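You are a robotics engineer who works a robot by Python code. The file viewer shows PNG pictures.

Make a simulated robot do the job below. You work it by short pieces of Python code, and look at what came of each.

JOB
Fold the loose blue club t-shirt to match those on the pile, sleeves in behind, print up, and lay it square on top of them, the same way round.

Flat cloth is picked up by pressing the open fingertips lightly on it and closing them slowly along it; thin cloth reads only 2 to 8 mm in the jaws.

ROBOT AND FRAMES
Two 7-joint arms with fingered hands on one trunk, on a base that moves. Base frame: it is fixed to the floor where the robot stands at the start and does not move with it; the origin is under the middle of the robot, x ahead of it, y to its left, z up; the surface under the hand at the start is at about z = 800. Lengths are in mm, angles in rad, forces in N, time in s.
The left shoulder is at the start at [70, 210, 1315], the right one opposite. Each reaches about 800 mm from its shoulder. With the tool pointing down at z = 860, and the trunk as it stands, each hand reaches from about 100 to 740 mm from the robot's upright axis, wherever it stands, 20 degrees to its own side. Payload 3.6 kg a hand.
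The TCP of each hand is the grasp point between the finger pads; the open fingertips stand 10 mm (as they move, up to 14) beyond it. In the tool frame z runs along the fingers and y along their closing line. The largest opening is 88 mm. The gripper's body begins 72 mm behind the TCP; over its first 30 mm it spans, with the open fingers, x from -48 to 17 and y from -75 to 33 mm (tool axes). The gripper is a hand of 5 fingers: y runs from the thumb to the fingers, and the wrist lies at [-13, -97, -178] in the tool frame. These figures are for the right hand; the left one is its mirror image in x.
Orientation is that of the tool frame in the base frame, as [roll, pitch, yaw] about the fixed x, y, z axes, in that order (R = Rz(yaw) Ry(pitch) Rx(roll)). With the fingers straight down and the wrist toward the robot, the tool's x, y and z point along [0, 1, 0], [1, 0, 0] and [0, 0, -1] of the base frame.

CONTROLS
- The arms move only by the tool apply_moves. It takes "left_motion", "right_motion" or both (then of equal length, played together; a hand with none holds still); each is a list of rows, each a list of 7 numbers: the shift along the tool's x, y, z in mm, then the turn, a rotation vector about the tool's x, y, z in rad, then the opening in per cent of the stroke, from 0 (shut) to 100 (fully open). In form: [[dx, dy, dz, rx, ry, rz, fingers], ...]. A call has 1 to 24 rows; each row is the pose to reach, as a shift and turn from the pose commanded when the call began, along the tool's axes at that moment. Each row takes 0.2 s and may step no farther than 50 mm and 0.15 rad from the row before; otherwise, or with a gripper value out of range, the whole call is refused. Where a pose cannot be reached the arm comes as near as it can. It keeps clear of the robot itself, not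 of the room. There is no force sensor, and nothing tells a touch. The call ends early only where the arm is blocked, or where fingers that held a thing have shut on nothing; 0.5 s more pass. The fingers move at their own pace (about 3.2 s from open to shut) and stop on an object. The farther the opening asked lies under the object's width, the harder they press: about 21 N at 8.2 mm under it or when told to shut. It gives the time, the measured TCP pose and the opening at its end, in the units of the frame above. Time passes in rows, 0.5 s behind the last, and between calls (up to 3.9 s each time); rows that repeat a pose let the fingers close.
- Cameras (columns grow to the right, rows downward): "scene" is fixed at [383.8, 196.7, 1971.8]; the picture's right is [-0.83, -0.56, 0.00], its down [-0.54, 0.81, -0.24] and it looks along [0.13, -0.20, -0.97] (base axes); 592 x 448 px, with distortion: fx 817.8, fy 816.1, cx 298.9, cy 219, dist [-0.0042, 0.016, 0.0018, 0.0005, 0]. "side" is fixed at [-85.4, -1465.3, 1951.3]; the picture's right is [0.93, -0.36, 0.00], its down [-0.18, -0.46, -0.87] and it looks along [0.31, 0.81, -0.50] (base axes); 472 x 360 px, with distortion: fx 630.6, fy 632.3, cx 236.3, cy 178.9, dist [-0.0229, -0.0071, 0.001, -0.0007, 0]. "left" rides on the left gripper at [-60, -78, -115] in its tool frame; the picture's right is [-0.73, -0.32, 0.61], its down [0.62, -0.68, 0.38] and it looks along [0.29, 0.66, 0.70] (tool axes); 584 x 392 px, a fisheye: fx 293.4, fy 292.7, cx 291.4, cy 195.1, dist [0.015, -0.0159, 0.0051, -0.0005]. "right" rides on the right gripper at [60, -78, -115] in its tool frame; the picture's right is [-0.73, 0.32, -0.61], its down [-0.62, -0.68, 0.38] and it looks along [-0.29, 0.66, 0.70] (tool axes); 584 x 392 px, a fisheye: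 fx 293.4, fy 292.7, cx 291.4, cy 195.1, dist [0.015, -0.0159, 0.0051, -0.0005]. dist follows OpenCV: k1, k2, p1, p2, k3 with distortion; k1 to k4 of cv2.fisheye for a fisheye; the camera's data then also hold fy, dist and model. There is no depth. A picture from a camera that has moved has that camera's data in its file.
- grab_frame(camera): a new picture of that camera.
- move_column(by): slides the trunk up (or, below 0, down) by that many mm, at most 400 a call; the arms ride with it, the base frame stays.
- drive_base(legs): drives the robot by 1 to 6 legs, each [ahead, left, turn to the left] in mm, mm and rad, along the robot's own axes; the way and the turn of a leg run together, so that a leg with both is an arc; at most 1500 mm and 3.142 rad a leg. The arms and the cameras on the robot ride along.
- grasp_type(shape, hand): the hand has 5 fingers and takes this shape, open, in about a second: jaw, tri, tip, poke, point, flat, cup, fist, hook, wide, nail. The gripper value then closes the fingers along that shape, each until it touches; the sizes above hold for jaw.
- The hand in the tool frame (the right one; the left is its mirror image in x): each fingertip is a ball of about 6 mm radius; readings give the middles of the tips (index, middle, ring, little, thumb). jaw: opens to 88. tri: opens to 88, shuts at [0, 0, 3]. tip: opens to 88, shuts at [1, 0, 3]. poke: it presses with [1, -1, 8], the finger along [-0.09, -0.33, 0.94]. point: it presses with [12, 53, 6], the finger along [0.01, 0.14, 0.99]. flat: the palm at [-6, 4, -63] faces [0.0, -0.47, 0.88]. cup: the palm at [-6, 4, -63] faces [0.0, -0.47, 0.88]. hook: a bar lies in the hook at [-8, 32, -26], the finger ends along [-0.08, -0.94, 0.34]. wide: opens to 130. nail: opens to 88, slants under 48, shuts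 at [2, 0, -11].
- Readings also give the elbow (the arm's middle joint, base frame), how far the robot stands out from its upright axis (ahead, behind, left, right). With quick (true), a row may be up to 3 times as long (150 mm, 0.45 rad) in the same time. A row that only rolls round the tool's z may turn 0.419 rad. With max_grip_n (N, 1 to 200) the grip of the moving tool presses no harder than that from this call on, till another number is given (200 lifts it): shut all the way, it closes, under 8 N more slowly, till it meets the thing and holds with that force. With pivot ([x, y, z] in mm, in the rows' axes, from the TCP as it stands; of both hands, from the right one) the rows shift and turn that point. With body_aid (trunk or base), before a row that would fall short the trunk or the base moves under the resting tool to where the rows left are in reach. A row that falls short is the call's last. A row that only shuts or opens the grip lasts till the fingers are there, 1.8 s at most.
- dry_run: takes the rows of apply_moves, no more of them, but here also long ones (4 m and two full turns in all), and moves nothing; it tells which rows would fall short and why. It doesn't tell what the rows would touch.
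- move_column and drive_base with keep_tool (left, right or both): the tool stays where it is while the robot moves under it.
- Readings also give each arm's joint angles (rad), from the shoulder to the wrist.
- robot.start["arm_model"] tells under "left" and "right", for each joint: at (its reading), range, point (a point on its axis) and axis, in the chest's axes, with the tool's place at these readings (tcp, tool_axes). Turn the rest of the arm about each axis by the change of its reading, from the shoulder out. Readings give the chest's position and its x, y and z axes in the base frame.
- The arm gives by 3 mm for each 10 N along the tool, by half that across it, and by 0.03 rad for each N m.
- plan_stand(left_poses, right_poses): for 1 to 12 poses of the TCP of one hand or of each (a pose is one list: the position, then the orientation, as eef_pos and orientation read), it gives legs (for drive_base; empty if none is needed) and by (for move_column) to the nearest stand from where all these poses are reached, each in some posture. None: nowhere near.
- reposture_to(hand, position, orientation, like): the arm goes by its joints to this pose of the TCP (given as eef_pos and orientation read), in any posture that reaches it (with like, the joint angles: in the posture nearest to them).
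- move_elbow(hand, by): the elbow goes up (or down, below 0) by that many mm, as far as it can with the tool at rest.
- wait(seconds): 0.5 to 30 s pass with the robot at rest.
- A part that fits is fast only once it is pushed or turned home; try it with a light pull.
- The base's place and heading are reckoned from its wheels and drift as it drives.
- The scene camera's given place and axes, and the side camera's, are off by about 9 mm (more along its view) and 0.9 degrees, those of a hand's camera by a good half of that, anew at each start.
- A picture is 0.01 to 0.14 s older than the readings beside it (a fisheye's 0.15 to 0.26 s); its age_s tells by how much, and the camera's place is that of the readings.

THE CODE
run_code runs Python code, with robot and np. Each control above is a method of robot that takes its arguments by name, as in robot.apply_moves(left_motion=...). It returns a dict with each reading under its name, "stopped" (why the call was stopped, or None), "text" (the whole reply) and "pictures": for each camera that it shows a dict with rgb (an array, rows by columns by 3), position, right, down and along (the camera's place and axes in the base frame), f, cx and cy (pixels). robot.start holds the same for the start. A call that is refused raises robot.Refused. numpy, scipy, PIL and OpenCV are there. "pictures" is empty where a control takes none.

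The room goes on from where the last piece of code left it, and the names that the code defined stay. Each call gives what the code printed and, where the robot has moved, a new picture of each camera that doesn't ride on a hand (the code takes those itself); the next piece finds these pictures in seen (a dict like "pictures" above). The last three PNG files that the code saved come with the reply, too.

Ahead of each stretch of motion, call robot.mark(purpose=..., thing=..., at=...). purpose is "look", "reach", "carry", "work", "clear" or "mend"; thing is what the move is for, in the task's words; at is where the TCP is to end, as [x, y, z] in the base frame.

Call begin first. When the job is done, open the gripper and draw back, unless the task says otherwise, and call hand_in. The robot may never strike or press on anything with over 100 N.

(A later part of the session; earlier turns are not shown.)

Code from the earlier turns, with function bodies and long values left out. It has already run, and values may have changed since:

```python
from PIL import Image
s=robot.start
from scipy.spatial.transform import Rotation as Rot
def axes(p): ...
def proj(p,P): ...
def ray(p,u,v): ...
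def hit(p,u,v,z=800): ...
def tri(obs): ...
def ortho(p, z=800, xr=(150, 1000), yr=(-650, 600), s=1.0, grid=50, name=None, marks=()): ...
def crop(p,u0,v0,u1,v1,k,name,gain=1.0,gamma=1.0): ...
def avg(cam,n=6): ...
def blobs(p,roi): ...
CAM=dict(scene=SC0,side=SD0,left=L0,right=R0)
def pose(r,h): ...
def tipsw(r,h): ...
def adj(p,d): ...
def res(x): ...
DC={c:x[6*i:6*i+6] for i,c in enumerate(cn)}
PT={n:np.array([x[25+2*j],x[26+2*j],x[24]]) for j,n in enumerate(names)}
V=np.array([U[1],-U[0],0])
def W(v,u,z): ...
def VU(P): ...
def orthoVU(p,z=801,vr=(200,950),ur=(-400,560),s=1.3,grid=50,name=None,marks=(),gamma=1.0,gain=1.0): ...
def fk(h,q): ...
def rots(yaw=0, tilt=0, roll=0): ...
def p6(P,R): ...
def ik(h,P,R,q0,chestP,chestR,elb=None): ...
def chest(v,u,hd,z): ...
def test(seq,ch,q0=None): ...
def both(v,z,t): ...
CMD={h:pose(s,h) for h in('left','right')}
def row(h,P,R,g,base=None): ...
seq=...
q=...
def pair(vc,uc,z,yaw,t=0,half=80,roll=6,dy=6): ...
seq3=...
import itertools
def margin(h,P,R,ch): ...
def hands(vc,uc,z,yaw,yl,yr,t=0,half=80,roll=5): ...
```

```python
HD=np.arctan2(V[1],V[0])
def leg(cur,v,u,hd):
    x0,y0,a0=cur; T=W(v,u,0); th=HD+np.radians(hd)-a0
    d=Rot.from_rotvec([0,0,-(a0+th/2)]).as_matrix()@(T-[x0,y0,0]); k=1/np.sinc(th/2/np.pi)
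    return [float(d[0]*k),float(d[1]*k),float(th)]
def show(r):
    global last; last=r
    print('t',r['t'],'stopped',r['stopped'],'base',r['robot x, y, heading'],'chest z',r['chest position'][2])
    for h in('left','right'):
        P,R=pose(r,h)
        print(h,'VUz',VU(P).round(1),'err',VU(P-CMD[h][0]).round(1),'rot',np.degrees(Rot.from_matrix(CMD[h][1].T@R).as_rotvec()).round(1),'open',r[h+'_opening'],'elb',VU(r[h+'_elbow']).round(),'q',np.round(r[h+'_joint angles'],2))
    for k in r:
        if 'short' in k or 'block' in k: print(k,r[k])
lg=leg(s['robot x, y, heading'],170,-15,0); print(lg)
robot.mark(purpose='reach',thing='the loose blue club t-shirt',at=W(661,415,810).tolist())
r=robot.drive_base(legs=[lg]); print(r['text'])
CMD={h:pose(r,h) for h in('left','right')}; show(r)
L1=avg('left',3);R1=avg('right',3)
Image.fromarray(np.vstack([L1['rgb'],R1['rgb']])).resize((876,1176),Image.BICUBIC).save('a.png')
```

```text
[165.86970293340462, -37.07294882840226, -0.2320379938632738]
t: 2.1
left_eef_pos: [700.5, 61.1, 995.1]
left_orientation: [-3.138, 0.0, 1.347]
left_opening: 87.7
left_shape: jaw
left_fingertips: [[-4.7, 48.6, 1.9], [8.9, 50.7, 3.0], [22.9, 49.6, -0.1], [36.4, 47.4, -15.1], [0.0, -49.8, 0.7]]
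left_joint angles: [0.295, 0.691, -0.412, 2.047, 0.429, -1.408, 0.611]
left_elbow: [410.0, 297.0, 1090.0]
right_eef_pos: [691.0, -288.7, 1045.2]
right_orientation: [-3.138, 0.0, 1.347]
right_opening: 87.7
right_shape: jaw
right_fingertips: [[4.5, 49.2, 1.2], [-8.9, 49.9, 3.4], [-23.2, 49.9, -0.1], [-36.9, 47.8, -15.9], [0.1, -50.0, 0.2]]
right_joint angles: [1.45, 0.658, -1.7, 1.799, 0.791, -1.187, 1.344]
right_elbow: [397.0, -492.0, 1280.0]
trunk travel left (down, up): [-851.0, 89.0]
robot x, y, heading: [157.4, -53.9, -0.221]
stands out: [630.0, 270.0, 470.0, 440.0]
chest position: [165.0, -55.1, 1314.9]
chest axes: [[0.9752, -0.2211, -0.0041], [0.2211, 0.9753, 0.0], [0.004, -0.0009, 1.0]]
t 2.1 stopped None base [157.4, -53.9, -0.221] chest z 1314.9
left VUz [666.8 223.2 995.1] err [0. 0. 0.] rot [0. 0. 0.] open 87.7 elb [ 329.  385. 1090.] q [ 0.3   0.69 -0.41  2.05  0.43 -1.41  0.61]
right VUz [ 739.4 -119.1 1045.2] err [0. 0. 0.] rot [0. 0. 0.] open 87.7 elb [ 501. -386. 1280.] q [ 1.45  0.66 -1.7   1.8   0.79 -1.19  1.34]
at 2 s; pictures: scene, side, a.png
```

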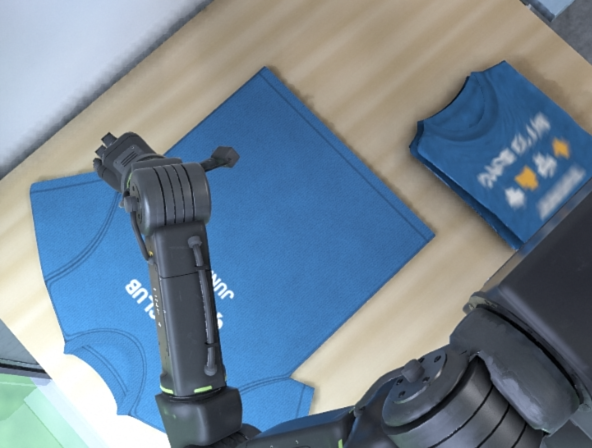

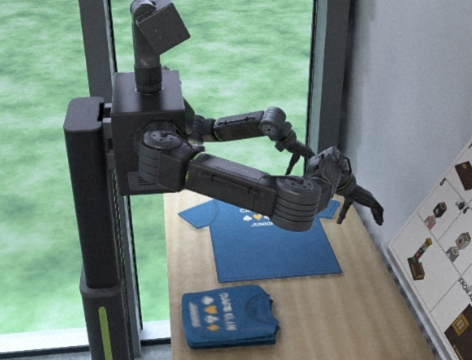

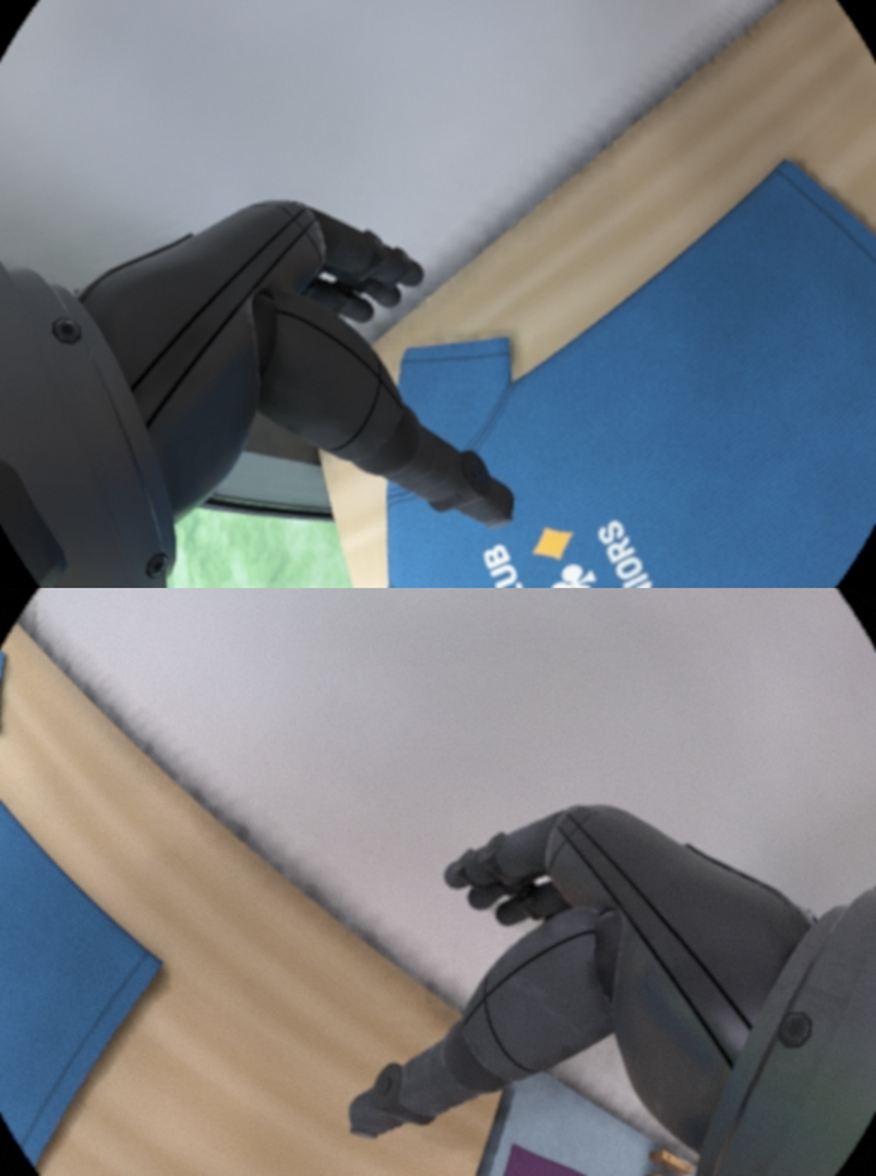

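```python
def cal(p,c):
    # apply the camera-frame correction found at the start
    A0=axes(CAM[c]); A=axes(p); T=A.T@A0
    return adj(p,np.r_[T@DC[c][:3],T@DC[c][3:]])
l=cal(L1,'left'); rr=cal(R1,'right')
for nm,p,uv in (('hemF',l,(785/1.5,159/1.5)),('pitF',l,(512/1.5,383/1.5)),('slF1',l,(508/1.5,338/1.5)),('slF2',l,(404/1.5,349/1.5)),('dia',l,(552.5/1.5,543/1.5)),('hemF',rr,(163/1.5,(964-588)/1.5))):
    print(nm,VU(hit(p,uv[0]-.17,uv[1]-.17,801.4)).round(1),VU(PT[nm]).round(1))
r=robot.dry_run(left_motion=[row('left',*L,57) for _,L,_R in seq],right_motion=[row('right',*_R,57) for _,L,_R in seq]); print(r['text'])
```

```text
hemF [746.  -26.9 801.4] [744.7 -32.1 801.4]
pitF [746.  266.1 801.4] [746.9 262.6 801.4]
slF1 [783.3 251.  801.4] [785.4 248.1 801.4]
slF2 [846.3 351.7 801.4] [846.2 350.4 801.4]
dia [616.6 292.4 801.4] [616.1 291.  801.4]
hemF [746.3 -29.  801.4] [744.7 -32.1 801.4]
right hand would fall short: row 7, 8 (row 7: joint 3, 6 at its end (1 is at the shoulder); short by 80.0 mm and 0.052 rad; another posture of the arm reaches the last pose; with body_aid the robot looks for a place from which the rows are in reach)
left fingertips at the last pose, as now bent (base frame): [[646.0, 266.0, 837.0], [650.0, 279.0, 837.0], [652.0, 293.0, 839.0], [645.0, 308.0, 852.0], [565.0, 291.0, 785.0]]
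right fingertips at the last pose, as now bent (base frame): [[548.0, -142.0, 837.0], [546.0, -156.0, 837.0], [541.0, -169.0, 839.0], [528.0, -180.0, 852.0], [464.0, -127.0, 785.0]]
at 2 s; pictures: scene, side
```

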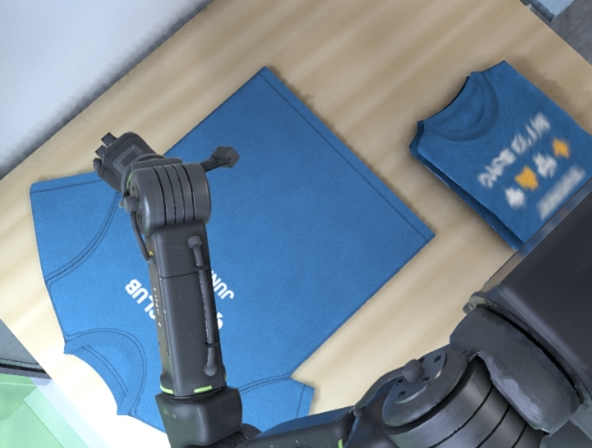

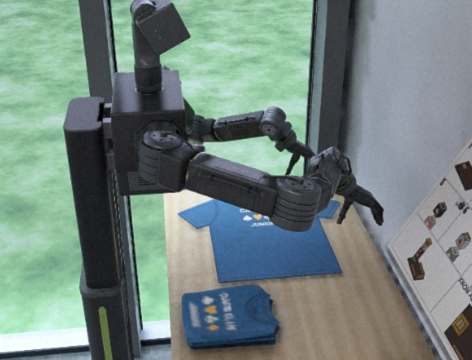

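```python
from scipy.interpolate import PchipInterpolator, CubicSpline
GR={'left':100.,'right':100.}
def build(paths,n,ease=0.5,ts=None):
    # paths: hand -> list of (P,R,g) way points; smooth rows through them
    out={};A={}
    for h,w in paths.items():
        P0,Rc=CMD[h]
        A[h]=np.array([[0,0,0,0,0,0,GR[h]]]+[row(h,*x) for x in w])
    if ts is None:
        d=np.max([np.linalg.norm(np.diff(a[:,:3],axis=0),axis=1)+150*np.linalg.norm(np.diff(a[:,3:6],axis=0),axis=1) for a in A.values()],0)+1e-3
        ts=np.r_[0,np.cumsum(d)]/d.sum()
    t=np.arange(1,n+1)/n; t=(1-ease)*t+ease*(0.5-0.5*np.cos(np.pi*t))
    for h,a in A.items():
        rows=PchipInterpolator(ts,a)(t); rows[:,6]=np.clip(rows[:,6],0,100)
        out[h+'_motion']=rows.tolist()
    return out
def absr(h,rw):
    P0,Rc=CMD[h]; return P0+Rc@np.array(rw[:3]),Rc@Rot.from_rotvec(rw[3:6]).as_matrix()
def play(m,**kw):
    r=robot.apply_moves(**m,**kw)
    for h in('left','right'):
        if h+'_motion' in m:
            rw=m[h+'_motion'][-1]; CMD[h]=absr(h,rw); GR[h]=rw[6]
    show(r)
    if r['stopped'] or 'short' in r['text']: print(r['text'])
    return r
def dry(m):
    t=robot.dry_run(**m)['text']; print('\n'.join(l for l in t.split('\n') if 'fingertips' not in l)); return 'short' not in t
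def pics(n=2,name='a.png',k=1.6):
    global HL,HR
    HL=cal(avg('left',n),'left'); HR=cal(avg('right',n),'right')
    im=np.vstack([HL['rgb'],HR['rgb']])
    Image.fromarray(im).resize((int(584*k),int(784*k)),Image.BICUBIC).save(name)
UL,UR=420,-10
robot.mark(purpose='reach',thing="the t-shirt's far side, at shoulder and hem",at=W(661,UL,812).tolist())
m=build({'left':[(W(662,385,890),rots(),62),(W(661,UL,828),rots(),57)],'right':[(W(675,-30,900),rots(),62),(W(661,UR,828),rots(),57)]},10)
if dry(m):
    r=play(m); print(r['left_fingertips'],r['right_fingertips']); pics(3)
```

```text
every row is in reach
t 5.3 stopped None base [157.4, -53.9, -0.221] chest z 1315.7
left VUz [659.6 419.6 829.5] err [-1.4 -0.4  1.5] rot [-0.  0. -0.] open 49.6 elb [ 292.  431. 1125.] q [ 0.18  0.92 -0.49  1.34  0.86 -0.57  0.16]
right VUz [659.5  -9.8 829.5] err [-1.5  0.2  1.5] rot [ 0.  -0.  -0.1] open 50.7 elb [ 496. -273. 1150.] q [ 1.02  0.26 -1.87  1.45  0.31 -1.12  1.74]
[[-5.2, 30.2, 2.5], [8.9, 30.5, 4.2], [23.3, 32.4, 0.1], [34.5, 30.3, -8.8], [-0.1, -32.6, 3.5]] [[5.0, 30.2, 2.6], [-8.2, 32.2, 3.0], [-23.0, 31.3, -0.5], [-35.9, 33.0, -9.7], [0.3, -31.7, 2.6]]
at 5 s; pictures: scene, side, a.png
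```

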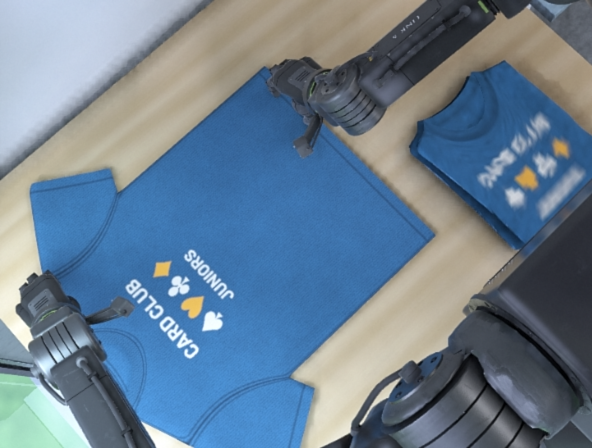

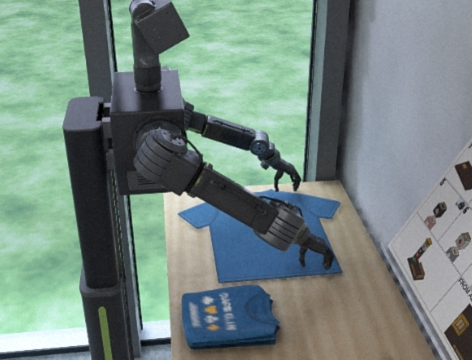

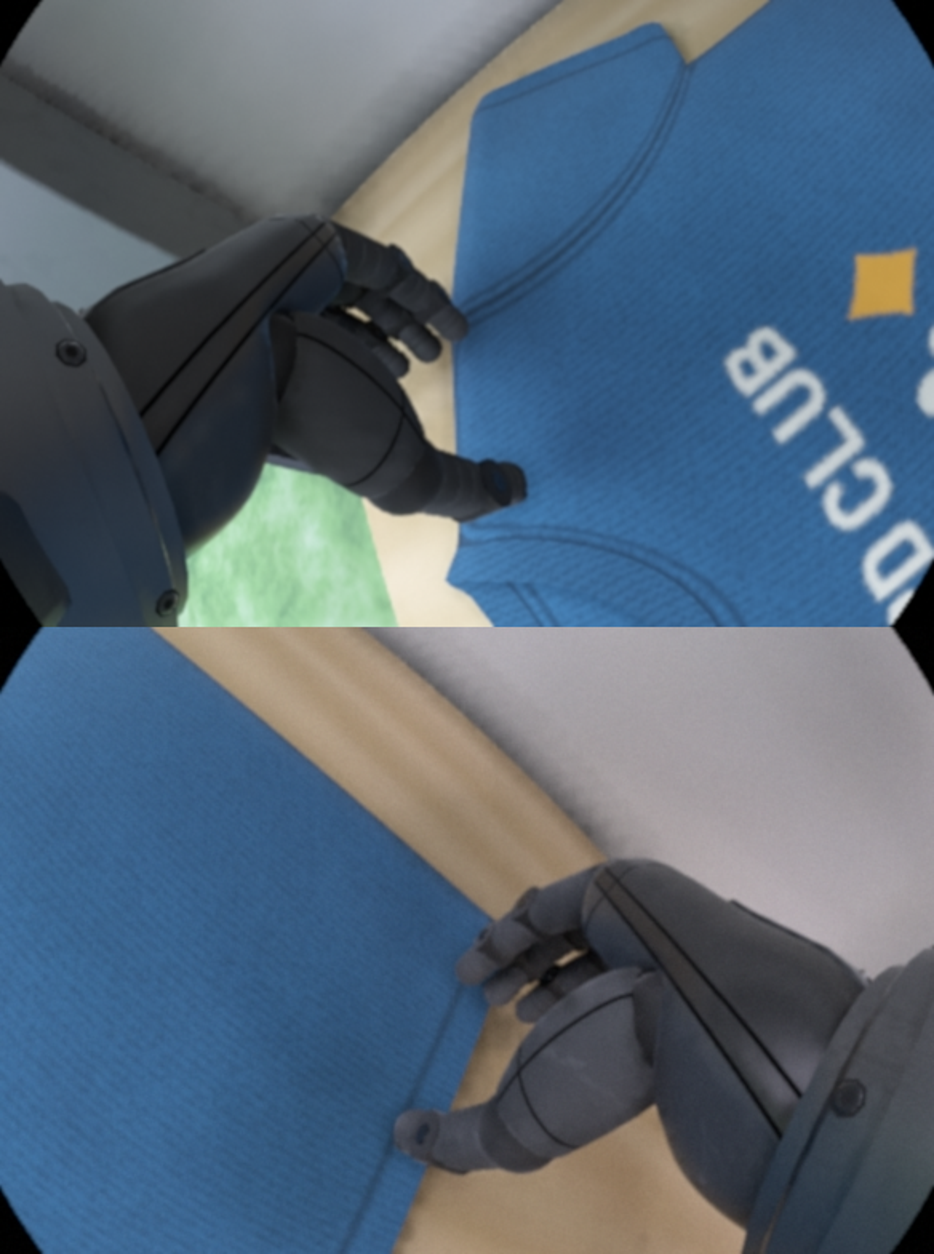

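```python
def ycent(p,roi):
    im=p['rgb'].astype(float);u0,v0,u1,v1=roi
    m=(im[v0:v1,u0:u1,0]-im[v0:v1,u0:u1,2]>-10); yy,xx=np.nonzero(m); return xx.mean()+u0,yy.mean()+v0
d1=ycent(l,(350,345,386,375)); d2=ycent(HL,(520,148,576,205))
for nm,a,b in (('dia',d1,d2),('pit',(341.2,255.2),(690/1.6-.2,66/1.6-.2))):
    X,e=tri([(l,*a),(HL,*b)]); print(nm,VU(X).round(1),e)
for h,p in (('left',HL),('right',HR)):
    print(h,(proj(p,tipsw(last,h))*1.6).round())
a=orthoVU(HL,801.4,(600,760),(340,500),4,grid=10,marks=VU(tipsw(last,'left')))
b=orthoVU(HR,801.4,(600,760),(-80,80),4,grid=10,marks=VU(tipsw(last,'right')))
Image.fromarray(np.hstack([a,b])).save('b.png')
robot.mark(purpose='reach',thing="the t-shirt's far side, at shoulder and hem",at=W(661,UL,810).tolist())
m=build({'left':[(W(662.3,UL,809),rots(),57)],'right':[(W(662.3,UR,809),rots(),57)]},4,ease=1)
r=play(m); print(r['left_fingertips'],r['right_fingertips']); pics(3)
```

```text
dia [614.8 292.4 800.7] [array([1. , 1.4]), array([-2.9, -2.5])]
pit [744.8 265.3 800.8] [array([1.1, 0.5]), array([-1.9, -0.7])]
left [[454. 326.]
 [430. 350.]
 [395. 365.]
 [360. 378.]
 [510. 487.]]
right [[469. 342.]
 [496. 360.]
 [530. 382.]
 [571. 391.]
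 [412. 505.]]
t 6.5 stopped None base [157.4, -53.9, -0.221] chest z 1315.9
left VUz [660.3 419.7 811.5] err [-2.  -0.3  2.5] rot [-0.  0. -0.] open 50.0 elb [ 297.  423. 1117.] q [ 0.2   0.87 -0.51  1.26  0.87 -0.53  0.11]
right VUz [660.6  -9.7 811.8] err [-1.7  0.3  2.8] rot [-0.1  0.  -0.1] open 50.7 elb [ 490. -265. 1140.] q [ 0.98  0.23 -1.87  1.38  0.29 -1.08  1.74]
[[-5.0, 30.9, 2.9], [8.9, 30.5, 4.2], [23.3, 32.4, 0.1], [34.5, 30.3, -8.8], [-0.1, -32.6, 3.5]] [[5.0, 30.2, 2.6], [-8.5, 30.8, 3.0], [-23.0, 31.3, -0.5], [-35.9, 33.0, -9.7], [0.3, -31.7, 2.6]]
at 7 s; pictures: scene, side, b.png, a.png
```

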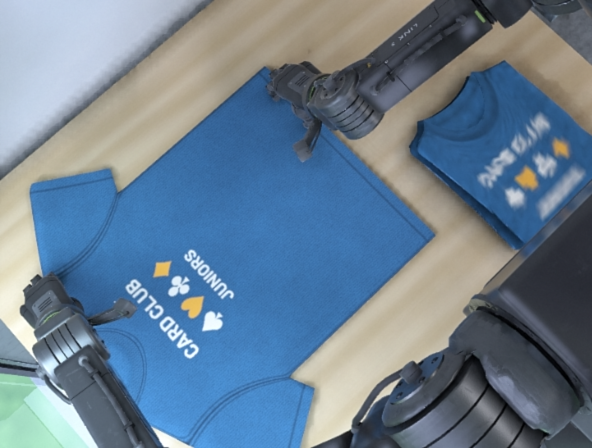

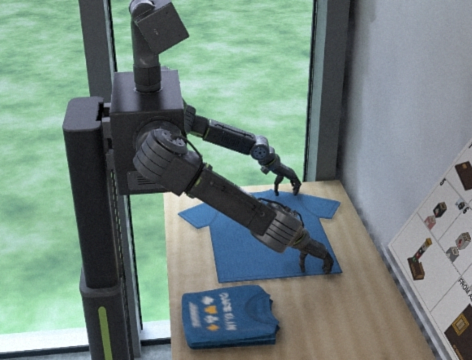

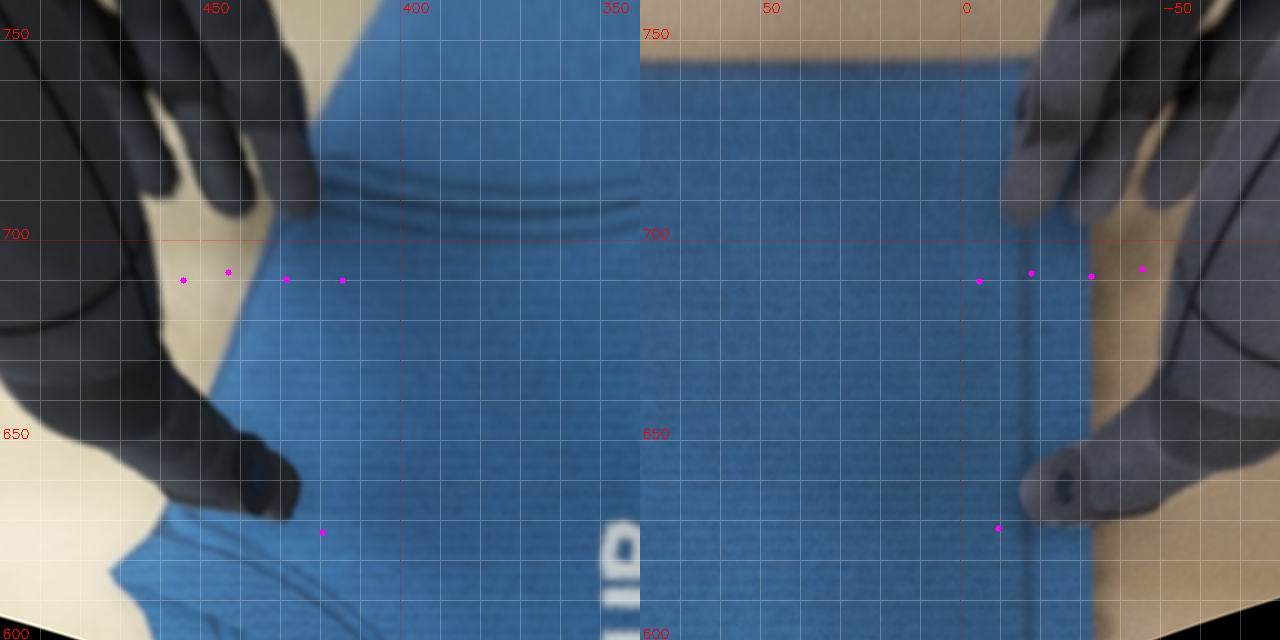

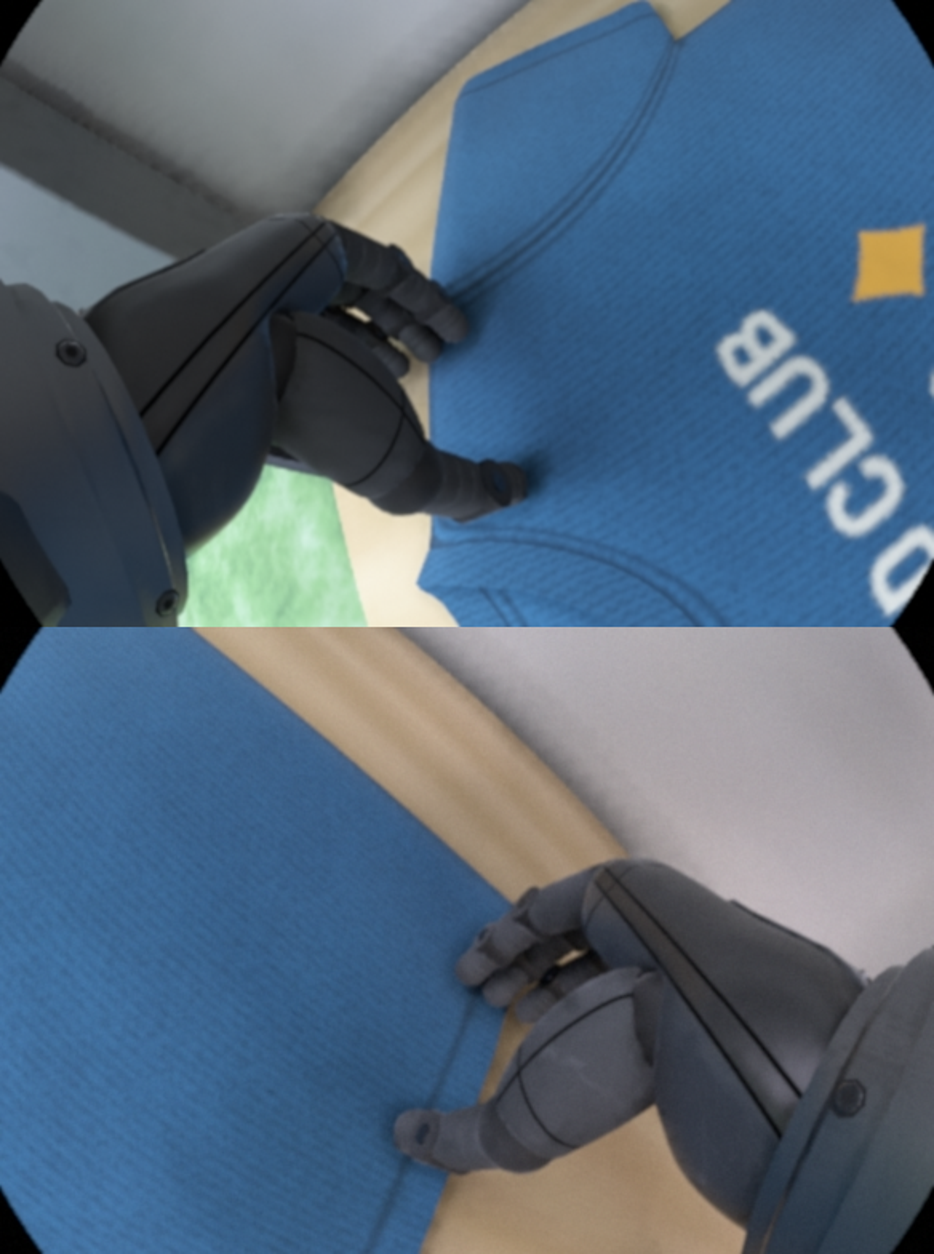

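```python
robot.mark(purpose='reach',thing="the t-shirt's far side, at shoulder and hem",at=W(661,UL,809).tolist())
m=build({'left':[(W(662.6,UL,806.5),rots(),57)],'right':[(W(662.6,UR,806.5),rots(),57)]},2,ease=0)
r=play(m); print(r['left_fingertips'],r['right_fingertips'],r['chest position'],r['chest axes'])
```

```text
t 7.3 stopped None base [157.4, -53.9, -0.221] chest z 1315.9
left VUz [660.4 419.6 810.8] err [-2.2 -0.4  4.3] rot [-0.1  0.  -0. ] open 50.3 elb [ 300.  422. 1116.] q [ 0.2   0.87 -0.52  1.25  0.88 -0.53  0.1 ]
right VUz [660.8  -9.5 811.3] err [-1.8  0.5  4.8] rot [-0.2  0.  -0.1] open 50.7 elb [ 490. -264. 1140.] q [ 0.98  0.23 -1.87  1.36  0.29 -1.07  1.74]
[[-5.0, 30.9, 2.9], [9.0, 30.6, 2.5], [23.3, 32.4, 0.1], [35.2, 30.8, -9.2], [0.1, -32.1, 1.7]] [[5.0, 30.2, 2.6], [-8.5, 30.8, 3.0], [-23.0, 31.3, -0.5], [-35.9, 33.0, -9.7], [0.3, -31.7, 2.6]] [160.9, -53.1, 1315.9] [[0.9753, -0.221, -0.0005], [0.2209, 0.9753, -0.0007], [0.0007, 0.0006, 1.0]]
at 7 s; pictures: scene, side
```

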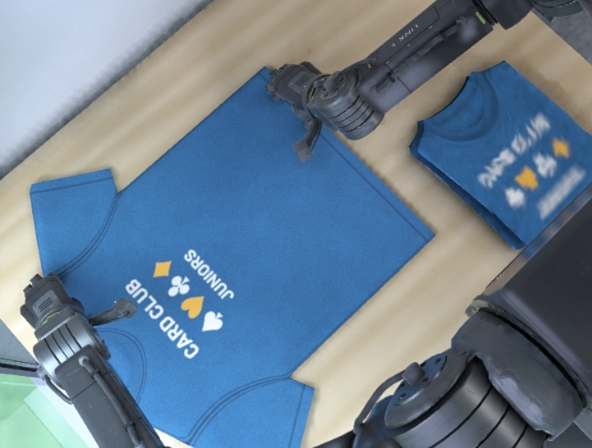

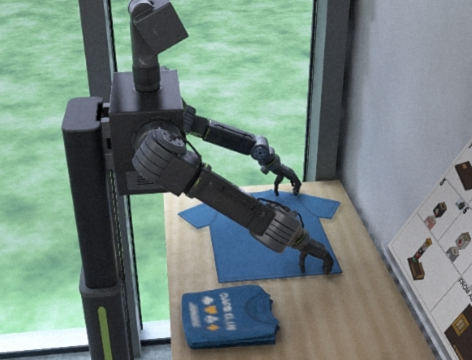

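```python
def closerows(g0,dz=-1.0,hs=('left','right')):
    gs=list(np.arange(g0-6,14,-6))+[0,0]
    return {h+'_motion':[[0,0,dz*min(1,(i+1)/4),0,0,0,float(g)] for i,g in enumerate(gs)] for h in hs}
robot.mark(purpose='work',thing="pinch the t-shirt's far side",at=W(661,UL,811).tolist())
r=play(closerows(57)); print(r['left_fingertips'],r['right_fingertips']); pics(2)
```

```text
t 11.1 stopped None base [157.3, -53.9, -0.221] chest z 1315.8
left VUz [660.9 418.8 811.1] err [-1.7 -1.2  3.6] rot [-0.2  0.  -0. ] open 9.2 elb [ 298.  423. 1116.] q [ 0.2   0.87 -0.52  1.25  0.88 -0.53  0.1 ]
right VUz [660.8 -10.2 811.2] err [-1.8 -0.2  3.7] rot [-0.2  0.1 -0.1] open 9.6 elb [ 490. -265. 1139.] q [ 0.98  0.23 -1.87  1.37  0.29 -1.07  1.74]
[[-5.1, 12.3, 3.2], [8.9, 12.1, 2.9], [22.6, 6.9, 0.3], [36.0, 8.5, -9.5], [-1.8, -3.0, -1.6]] [[6.1, 11.7, 3.1], [-9.4, 12.3, 2.4], [-23.0, 6.7, 0.3], [-36.6, 7.4, -10.2], [2.9, -0.6, -1.7]]
at 11 s; pictures: scene, side, a.png
```

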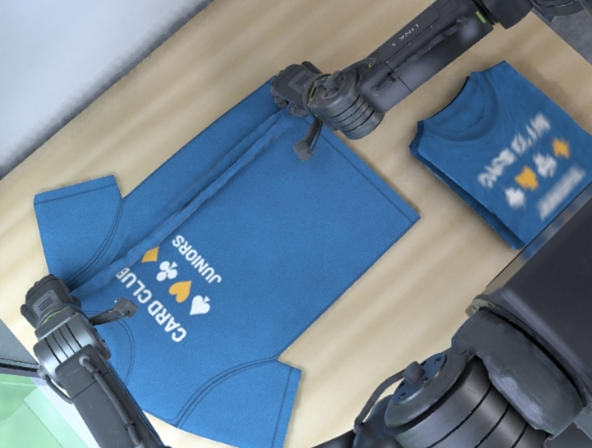

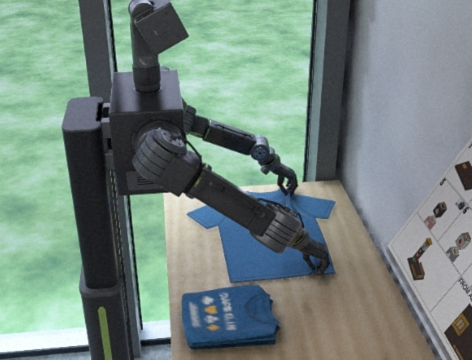

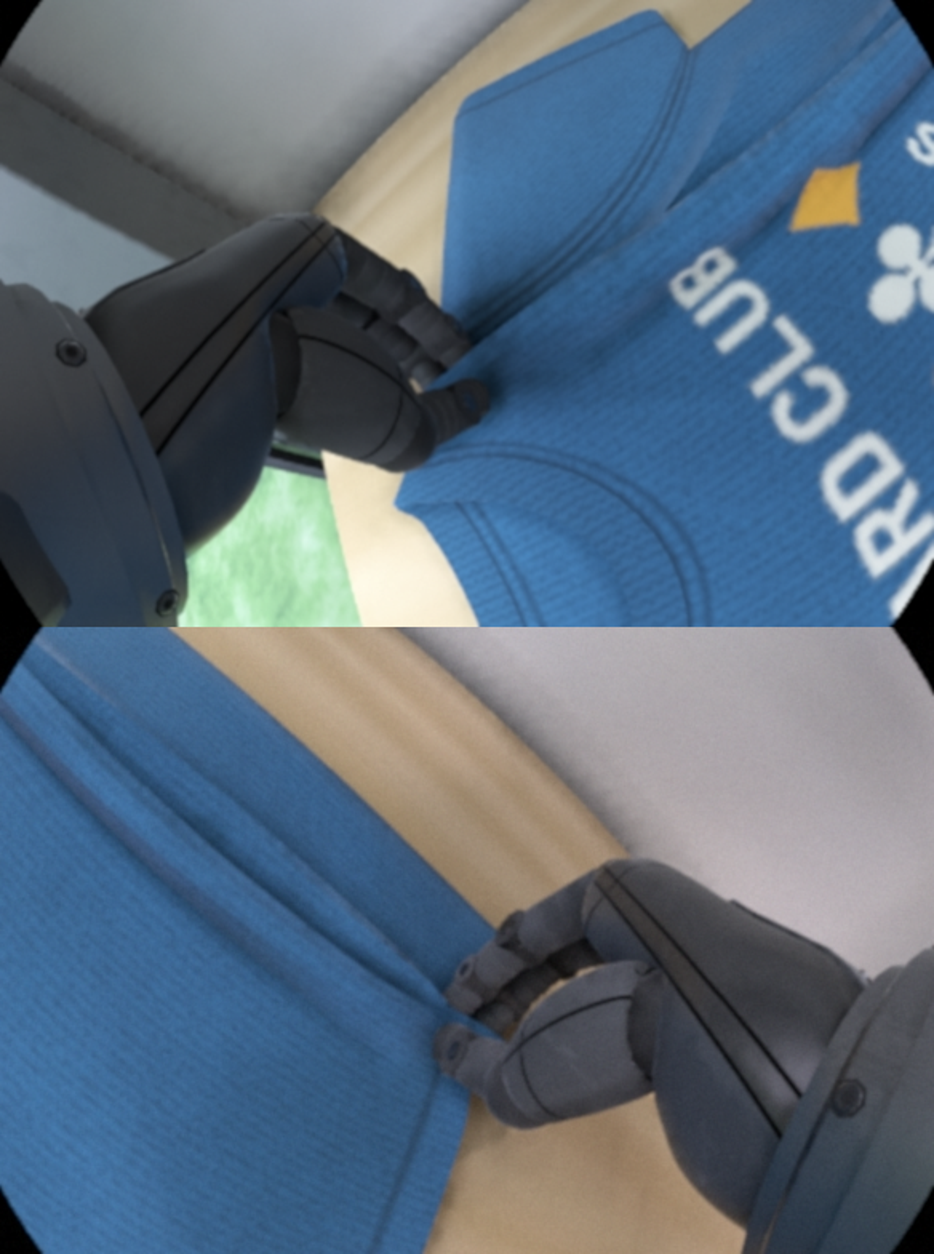

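```python
def fixed(n=3):
    global SC,SD
    SC=adj(avg('scene',n),DC['scene']); SD=adj(avg('side',n),DC['side'])
fixed(); orthoVU(SC,801.4,name='b.png')
def two(v,z,t,g=0,ul=None,ur=None,yl=0,yr=0):
    return (W(v,UL if ul is None else ul,z),rots(yl,t),g),(W(v,UR if ur is None else ur,z),rots(yr,t),g)
def paths(ws): return {'left':[w[0] for w in ws],'right':[w[1] for w in ws]}
UL,UR=421.5,-11.5
m=build(paths([two(650,840,0),two(590,920,0),two(505,995,3)]),16,ease=0.8)
if dry(m):
    robot.mark(purpose='work',thing="fold the t-shirt's far side and sleeve in behind",at=W(505,UL,995).tolist())
    r=play(m); pics(2)
    fixed(); crop(SD,150,100,380,320,5,'c.png',1.2,0.8)
```

```text
every row is in reach
t 15.1 stopped stopped in row 16 (left hand): the arm was blocked; the commanded pose is now the measured one base [157.4, -54.0, -0.221] chest z 1314.9
left VUz [506.8 420.7 993.7] err [ 1.8 -0.8 -1.3] rot [ 0.1 -0.1 -0. ] open 4.4 elb [ 106.  451. 1201.] q [-0.96  0.93  0.7   2.2   0.95 -0.82  0.21]
right VUz [507.5 -12.3 993.4] err [ 2.5 -0.8 -1.6] rot [ 0.3 -0.1 -0.2] open 8.1 elb [ 539. -177. 1374.] q [ 1.83 -0.08 -2.34  2.32  0.75 -1.41  2.65]
t: 15.1
left_eef_pos: [591.1, 290.5, 993.7]
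left_orientation: [3.091, 0.002, 1.335]
left_opening: 4.4
left_shape: jaw
left_fingertips: [[-5.6, 11.8, 4.6], [9.1, 8.3, 3.1], [22.6, 2.8, 1.0], [36.7, 5.4, -10.5], [-2.9, -1.1, -0.8]]
left_joint angles: [-0.963, 0.929, 0.702, 2.204, 0.946, -0.815, 0.208]
left_elbow: [209.0, 414.0, 1201.0]
right_eef_pos: [490.6, -130.6, 993.4]
right_orientation: [3.094, 0.002, 1.339]
right_opening: 8.1
right_shape: jaw
right_fingertips: [[6.4, 11.1, 3.6], [-8.8, 11.0, 2.4], [-23.7, 5.2, 0.5], [-35.8, 7.4, -10.3], [2.5, -1.2, -0.6]]
right_joint angles: [1.831, -0.075, -2.344, 2.318, 0.752, -1.412, 2.648]
right_elbow: [483.0, -297.9, 1374.0]
left joints allow a turn about the tool's z of: [3.491, -0.873]
right joints allow a turn about the tool's z of: [0.524, -4.887]
trunk travel left (down, up): [-851.0, 89.0]
robot x, y, heading: [157.4, -54.0, -0.221]
stands out: [450.0, 270.0, 540.0, 270.0]
chest position: [165.2, -54.8, 1314.9]
chest axes: [[0.9753, -0.221, -0.0042], [0.221, 0.9753, -0.0002], [0.0041, -0.0008, 1.0]]
stopped in row 16 (left hand): the arm was blocked; the commanded pose is now the measured one
at 16 s; pictures: scene, side, b.png, a.png, c.png
```

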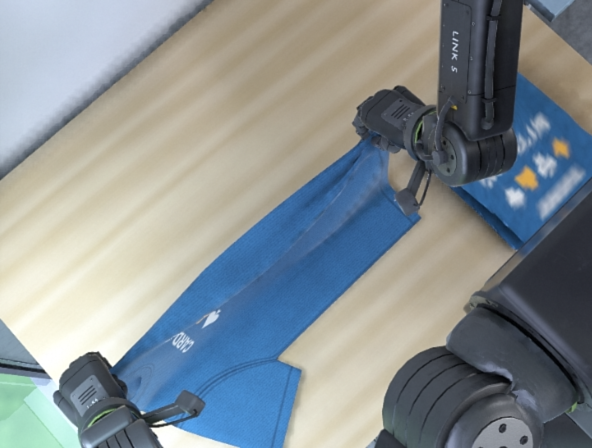

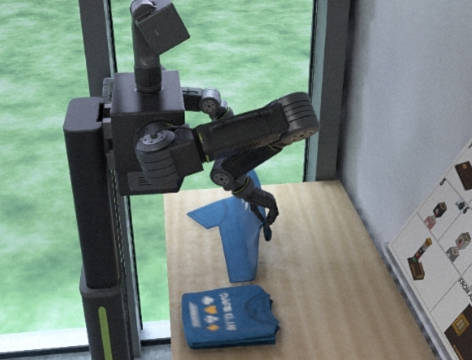

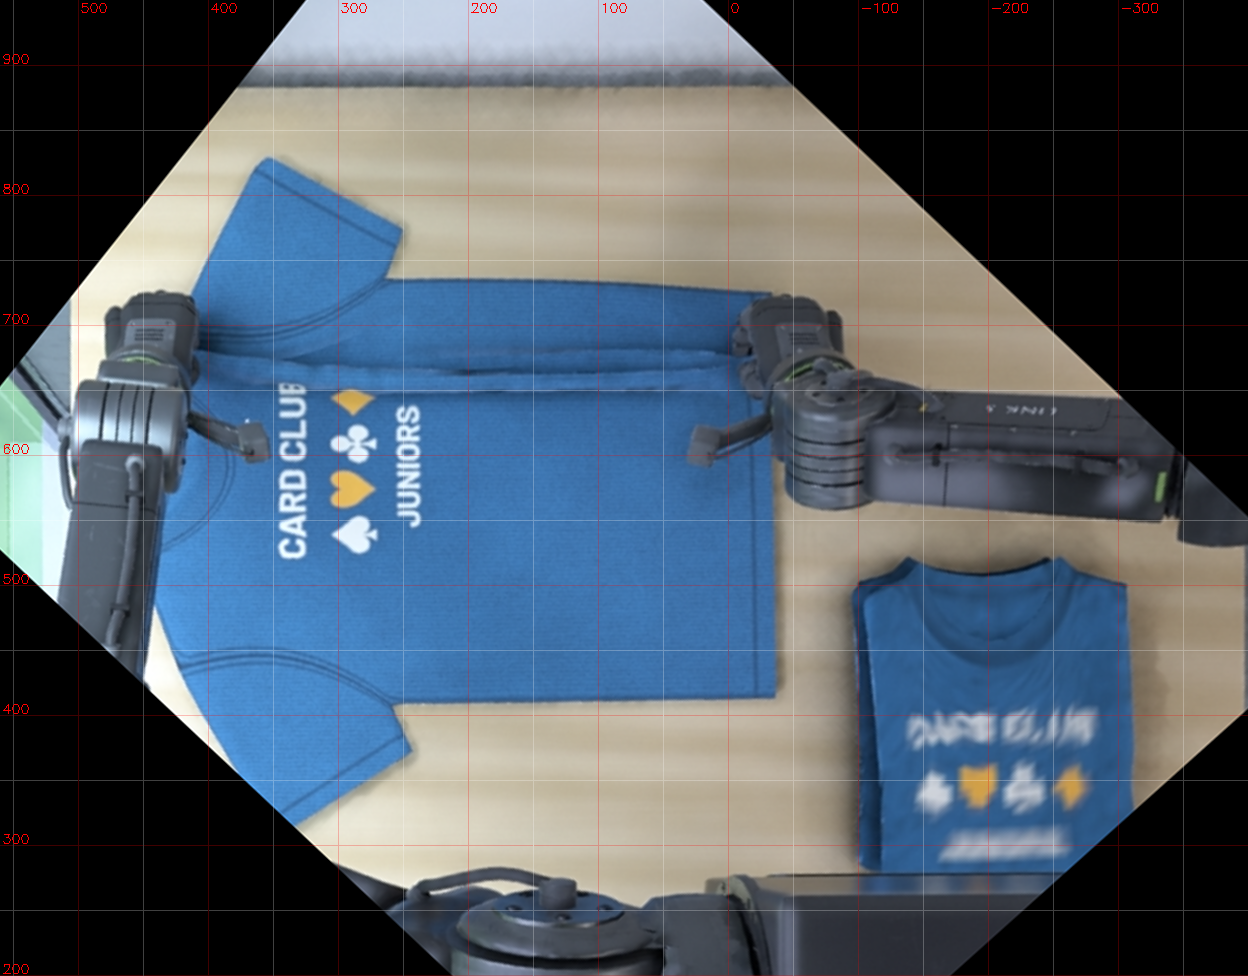

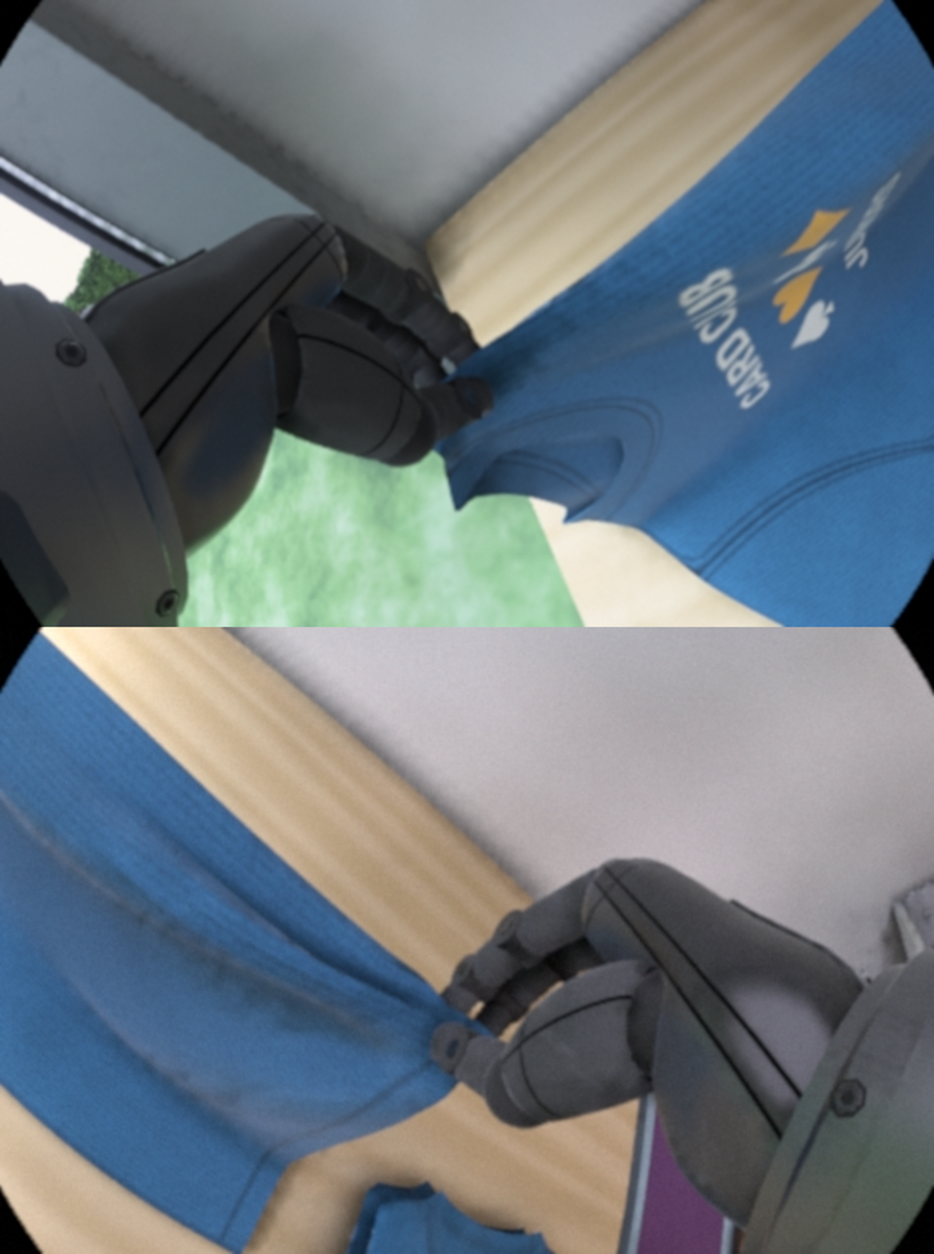

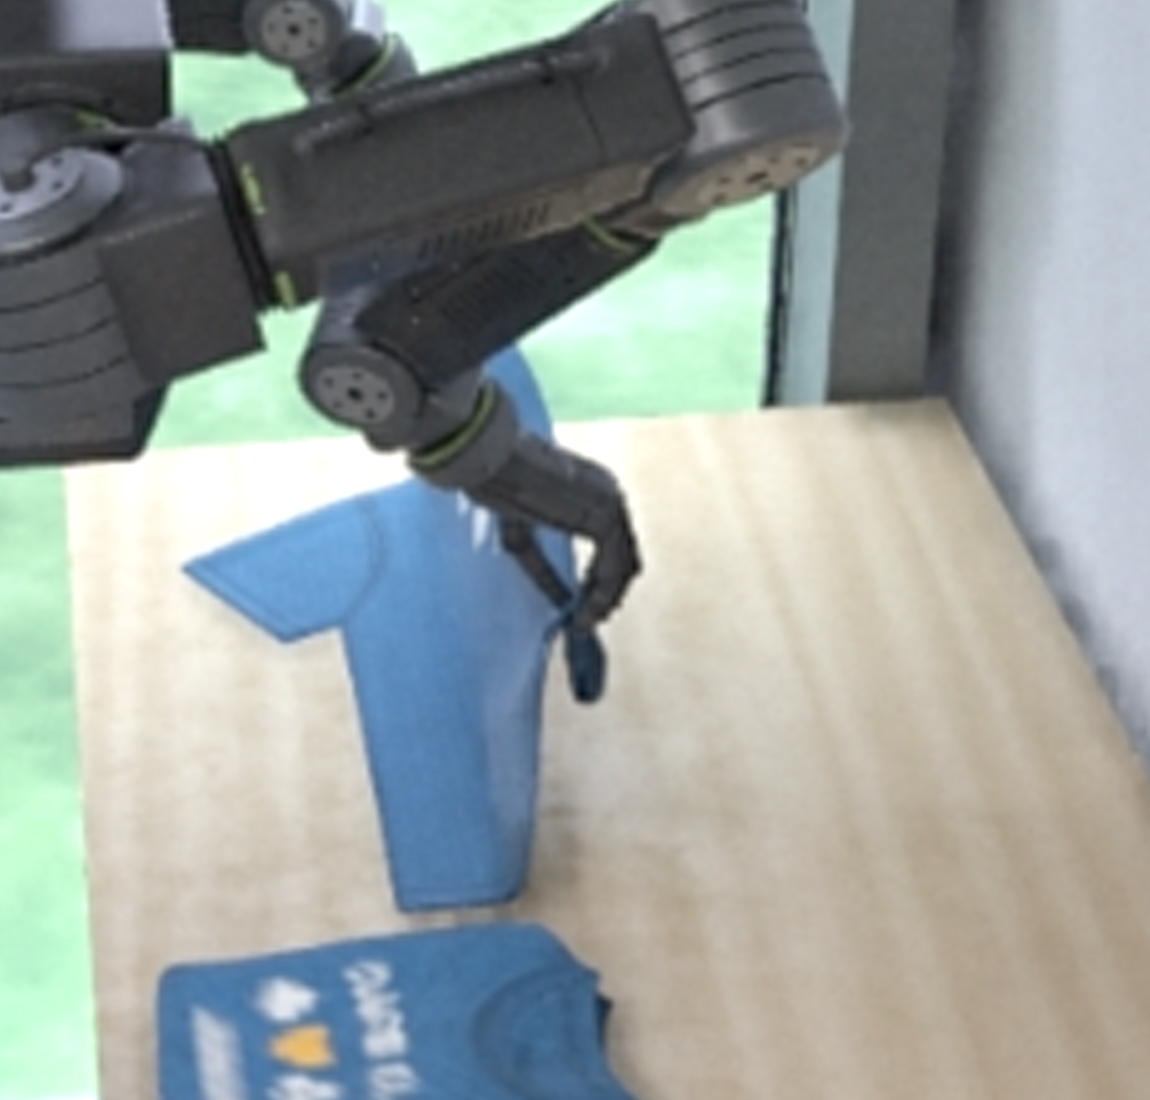

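```python
robot.mark(purpose='mend',thing='left elbow clear of the window post',at=last['left_eef_pos'])
r=robot.move_elbow(hand='left',by=-90); 
CMD={h:pose(r,h) for h in('left','right')}; show(r)
UL,UR=421,-12
ws=[two(535,968,-2),two(575,922,-8),two(612,878,-14)]
m=build(paths(ws+[two(655,840,-19),two(697,819,-22)]),16,ease=0.6); dry(m)
fixed(); crop(SD,150,100,380,320,5,'c.png',1.2,0.8)
```

```text
t 17.3 stopped None base [157.4, -53.9, -0.221] chest z 1314.7
left VUz [505.6 422.1 994.1] err [0. 0. 0.] rot [0. 0. 0.] open 4.4 elb [ 115.  392. 1110.] q [-0.62  0.64  0.67  2.2   0.92 -1.14 -0.07]
right VUz [506.2 -10.7 993.9] err [0. 0. 0.] rot [0. 0. 0.] open 8.1 elb [ 540. -179. 1373.] q [ 1.83 -0.07 -2.35  2.31  0.75 -1.41  2.64]
every row is in reach
at 18 s; pictures: scene, side, c.png
```

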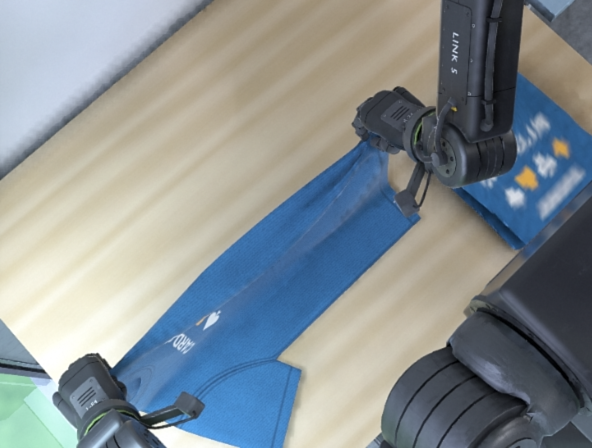

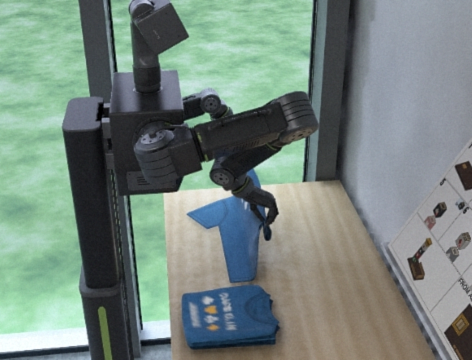

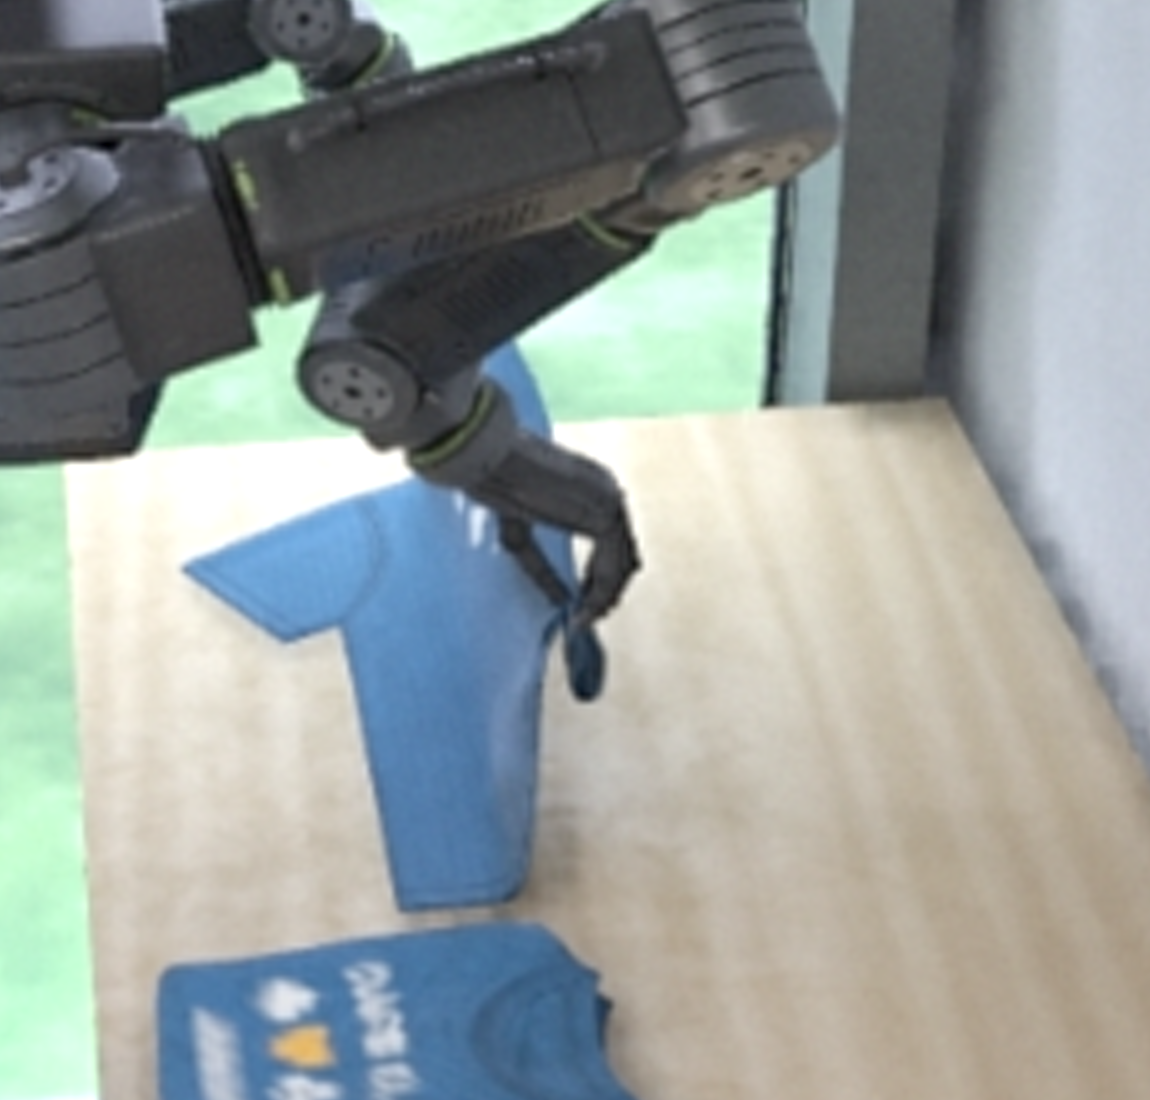

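```python
UL,UR=422,-11
m=build(paths([two(540,970,-2),two(578,928,-8),two(608,892,-13)]),8,ease=0.5)
robot.mark(purpose='work',thing="fold the t-shirt's far side and sleeve in behind",at=W(697,UL,819).tolist())
r=play(m); pics(2)
fixed(); crop(SD,190,140,360,310,6.5,'c.png',1.2,0.8); orthoVU(SC,801.4,name='b.png')
```

```text
t 20.6 stopped None base [157.4, -53.9, -0.221] chest z 1314.3
left VUz [608.  421.2 892.1] err [-0.  -0.8  0.1] rot [-0.   0.2  0.1] open 4.1 elb [ 260.  408. 1092.] q [-0.01  0.76  0.05  1.62  0.76 -1.21 -0.01]
right VUz [608.5 -11.1 892.4] err [ 0.5 -0.1  0.4] rot [-0.1  0.4 -0.2] open 7.8 elb [ 540. -266. 1257.] q [ 1.43  0.23 -2.17  1.73  0.81 -1.06  1.9 ]
at 21 s; pictures: scene, side, a.png, c.png, b.png
```

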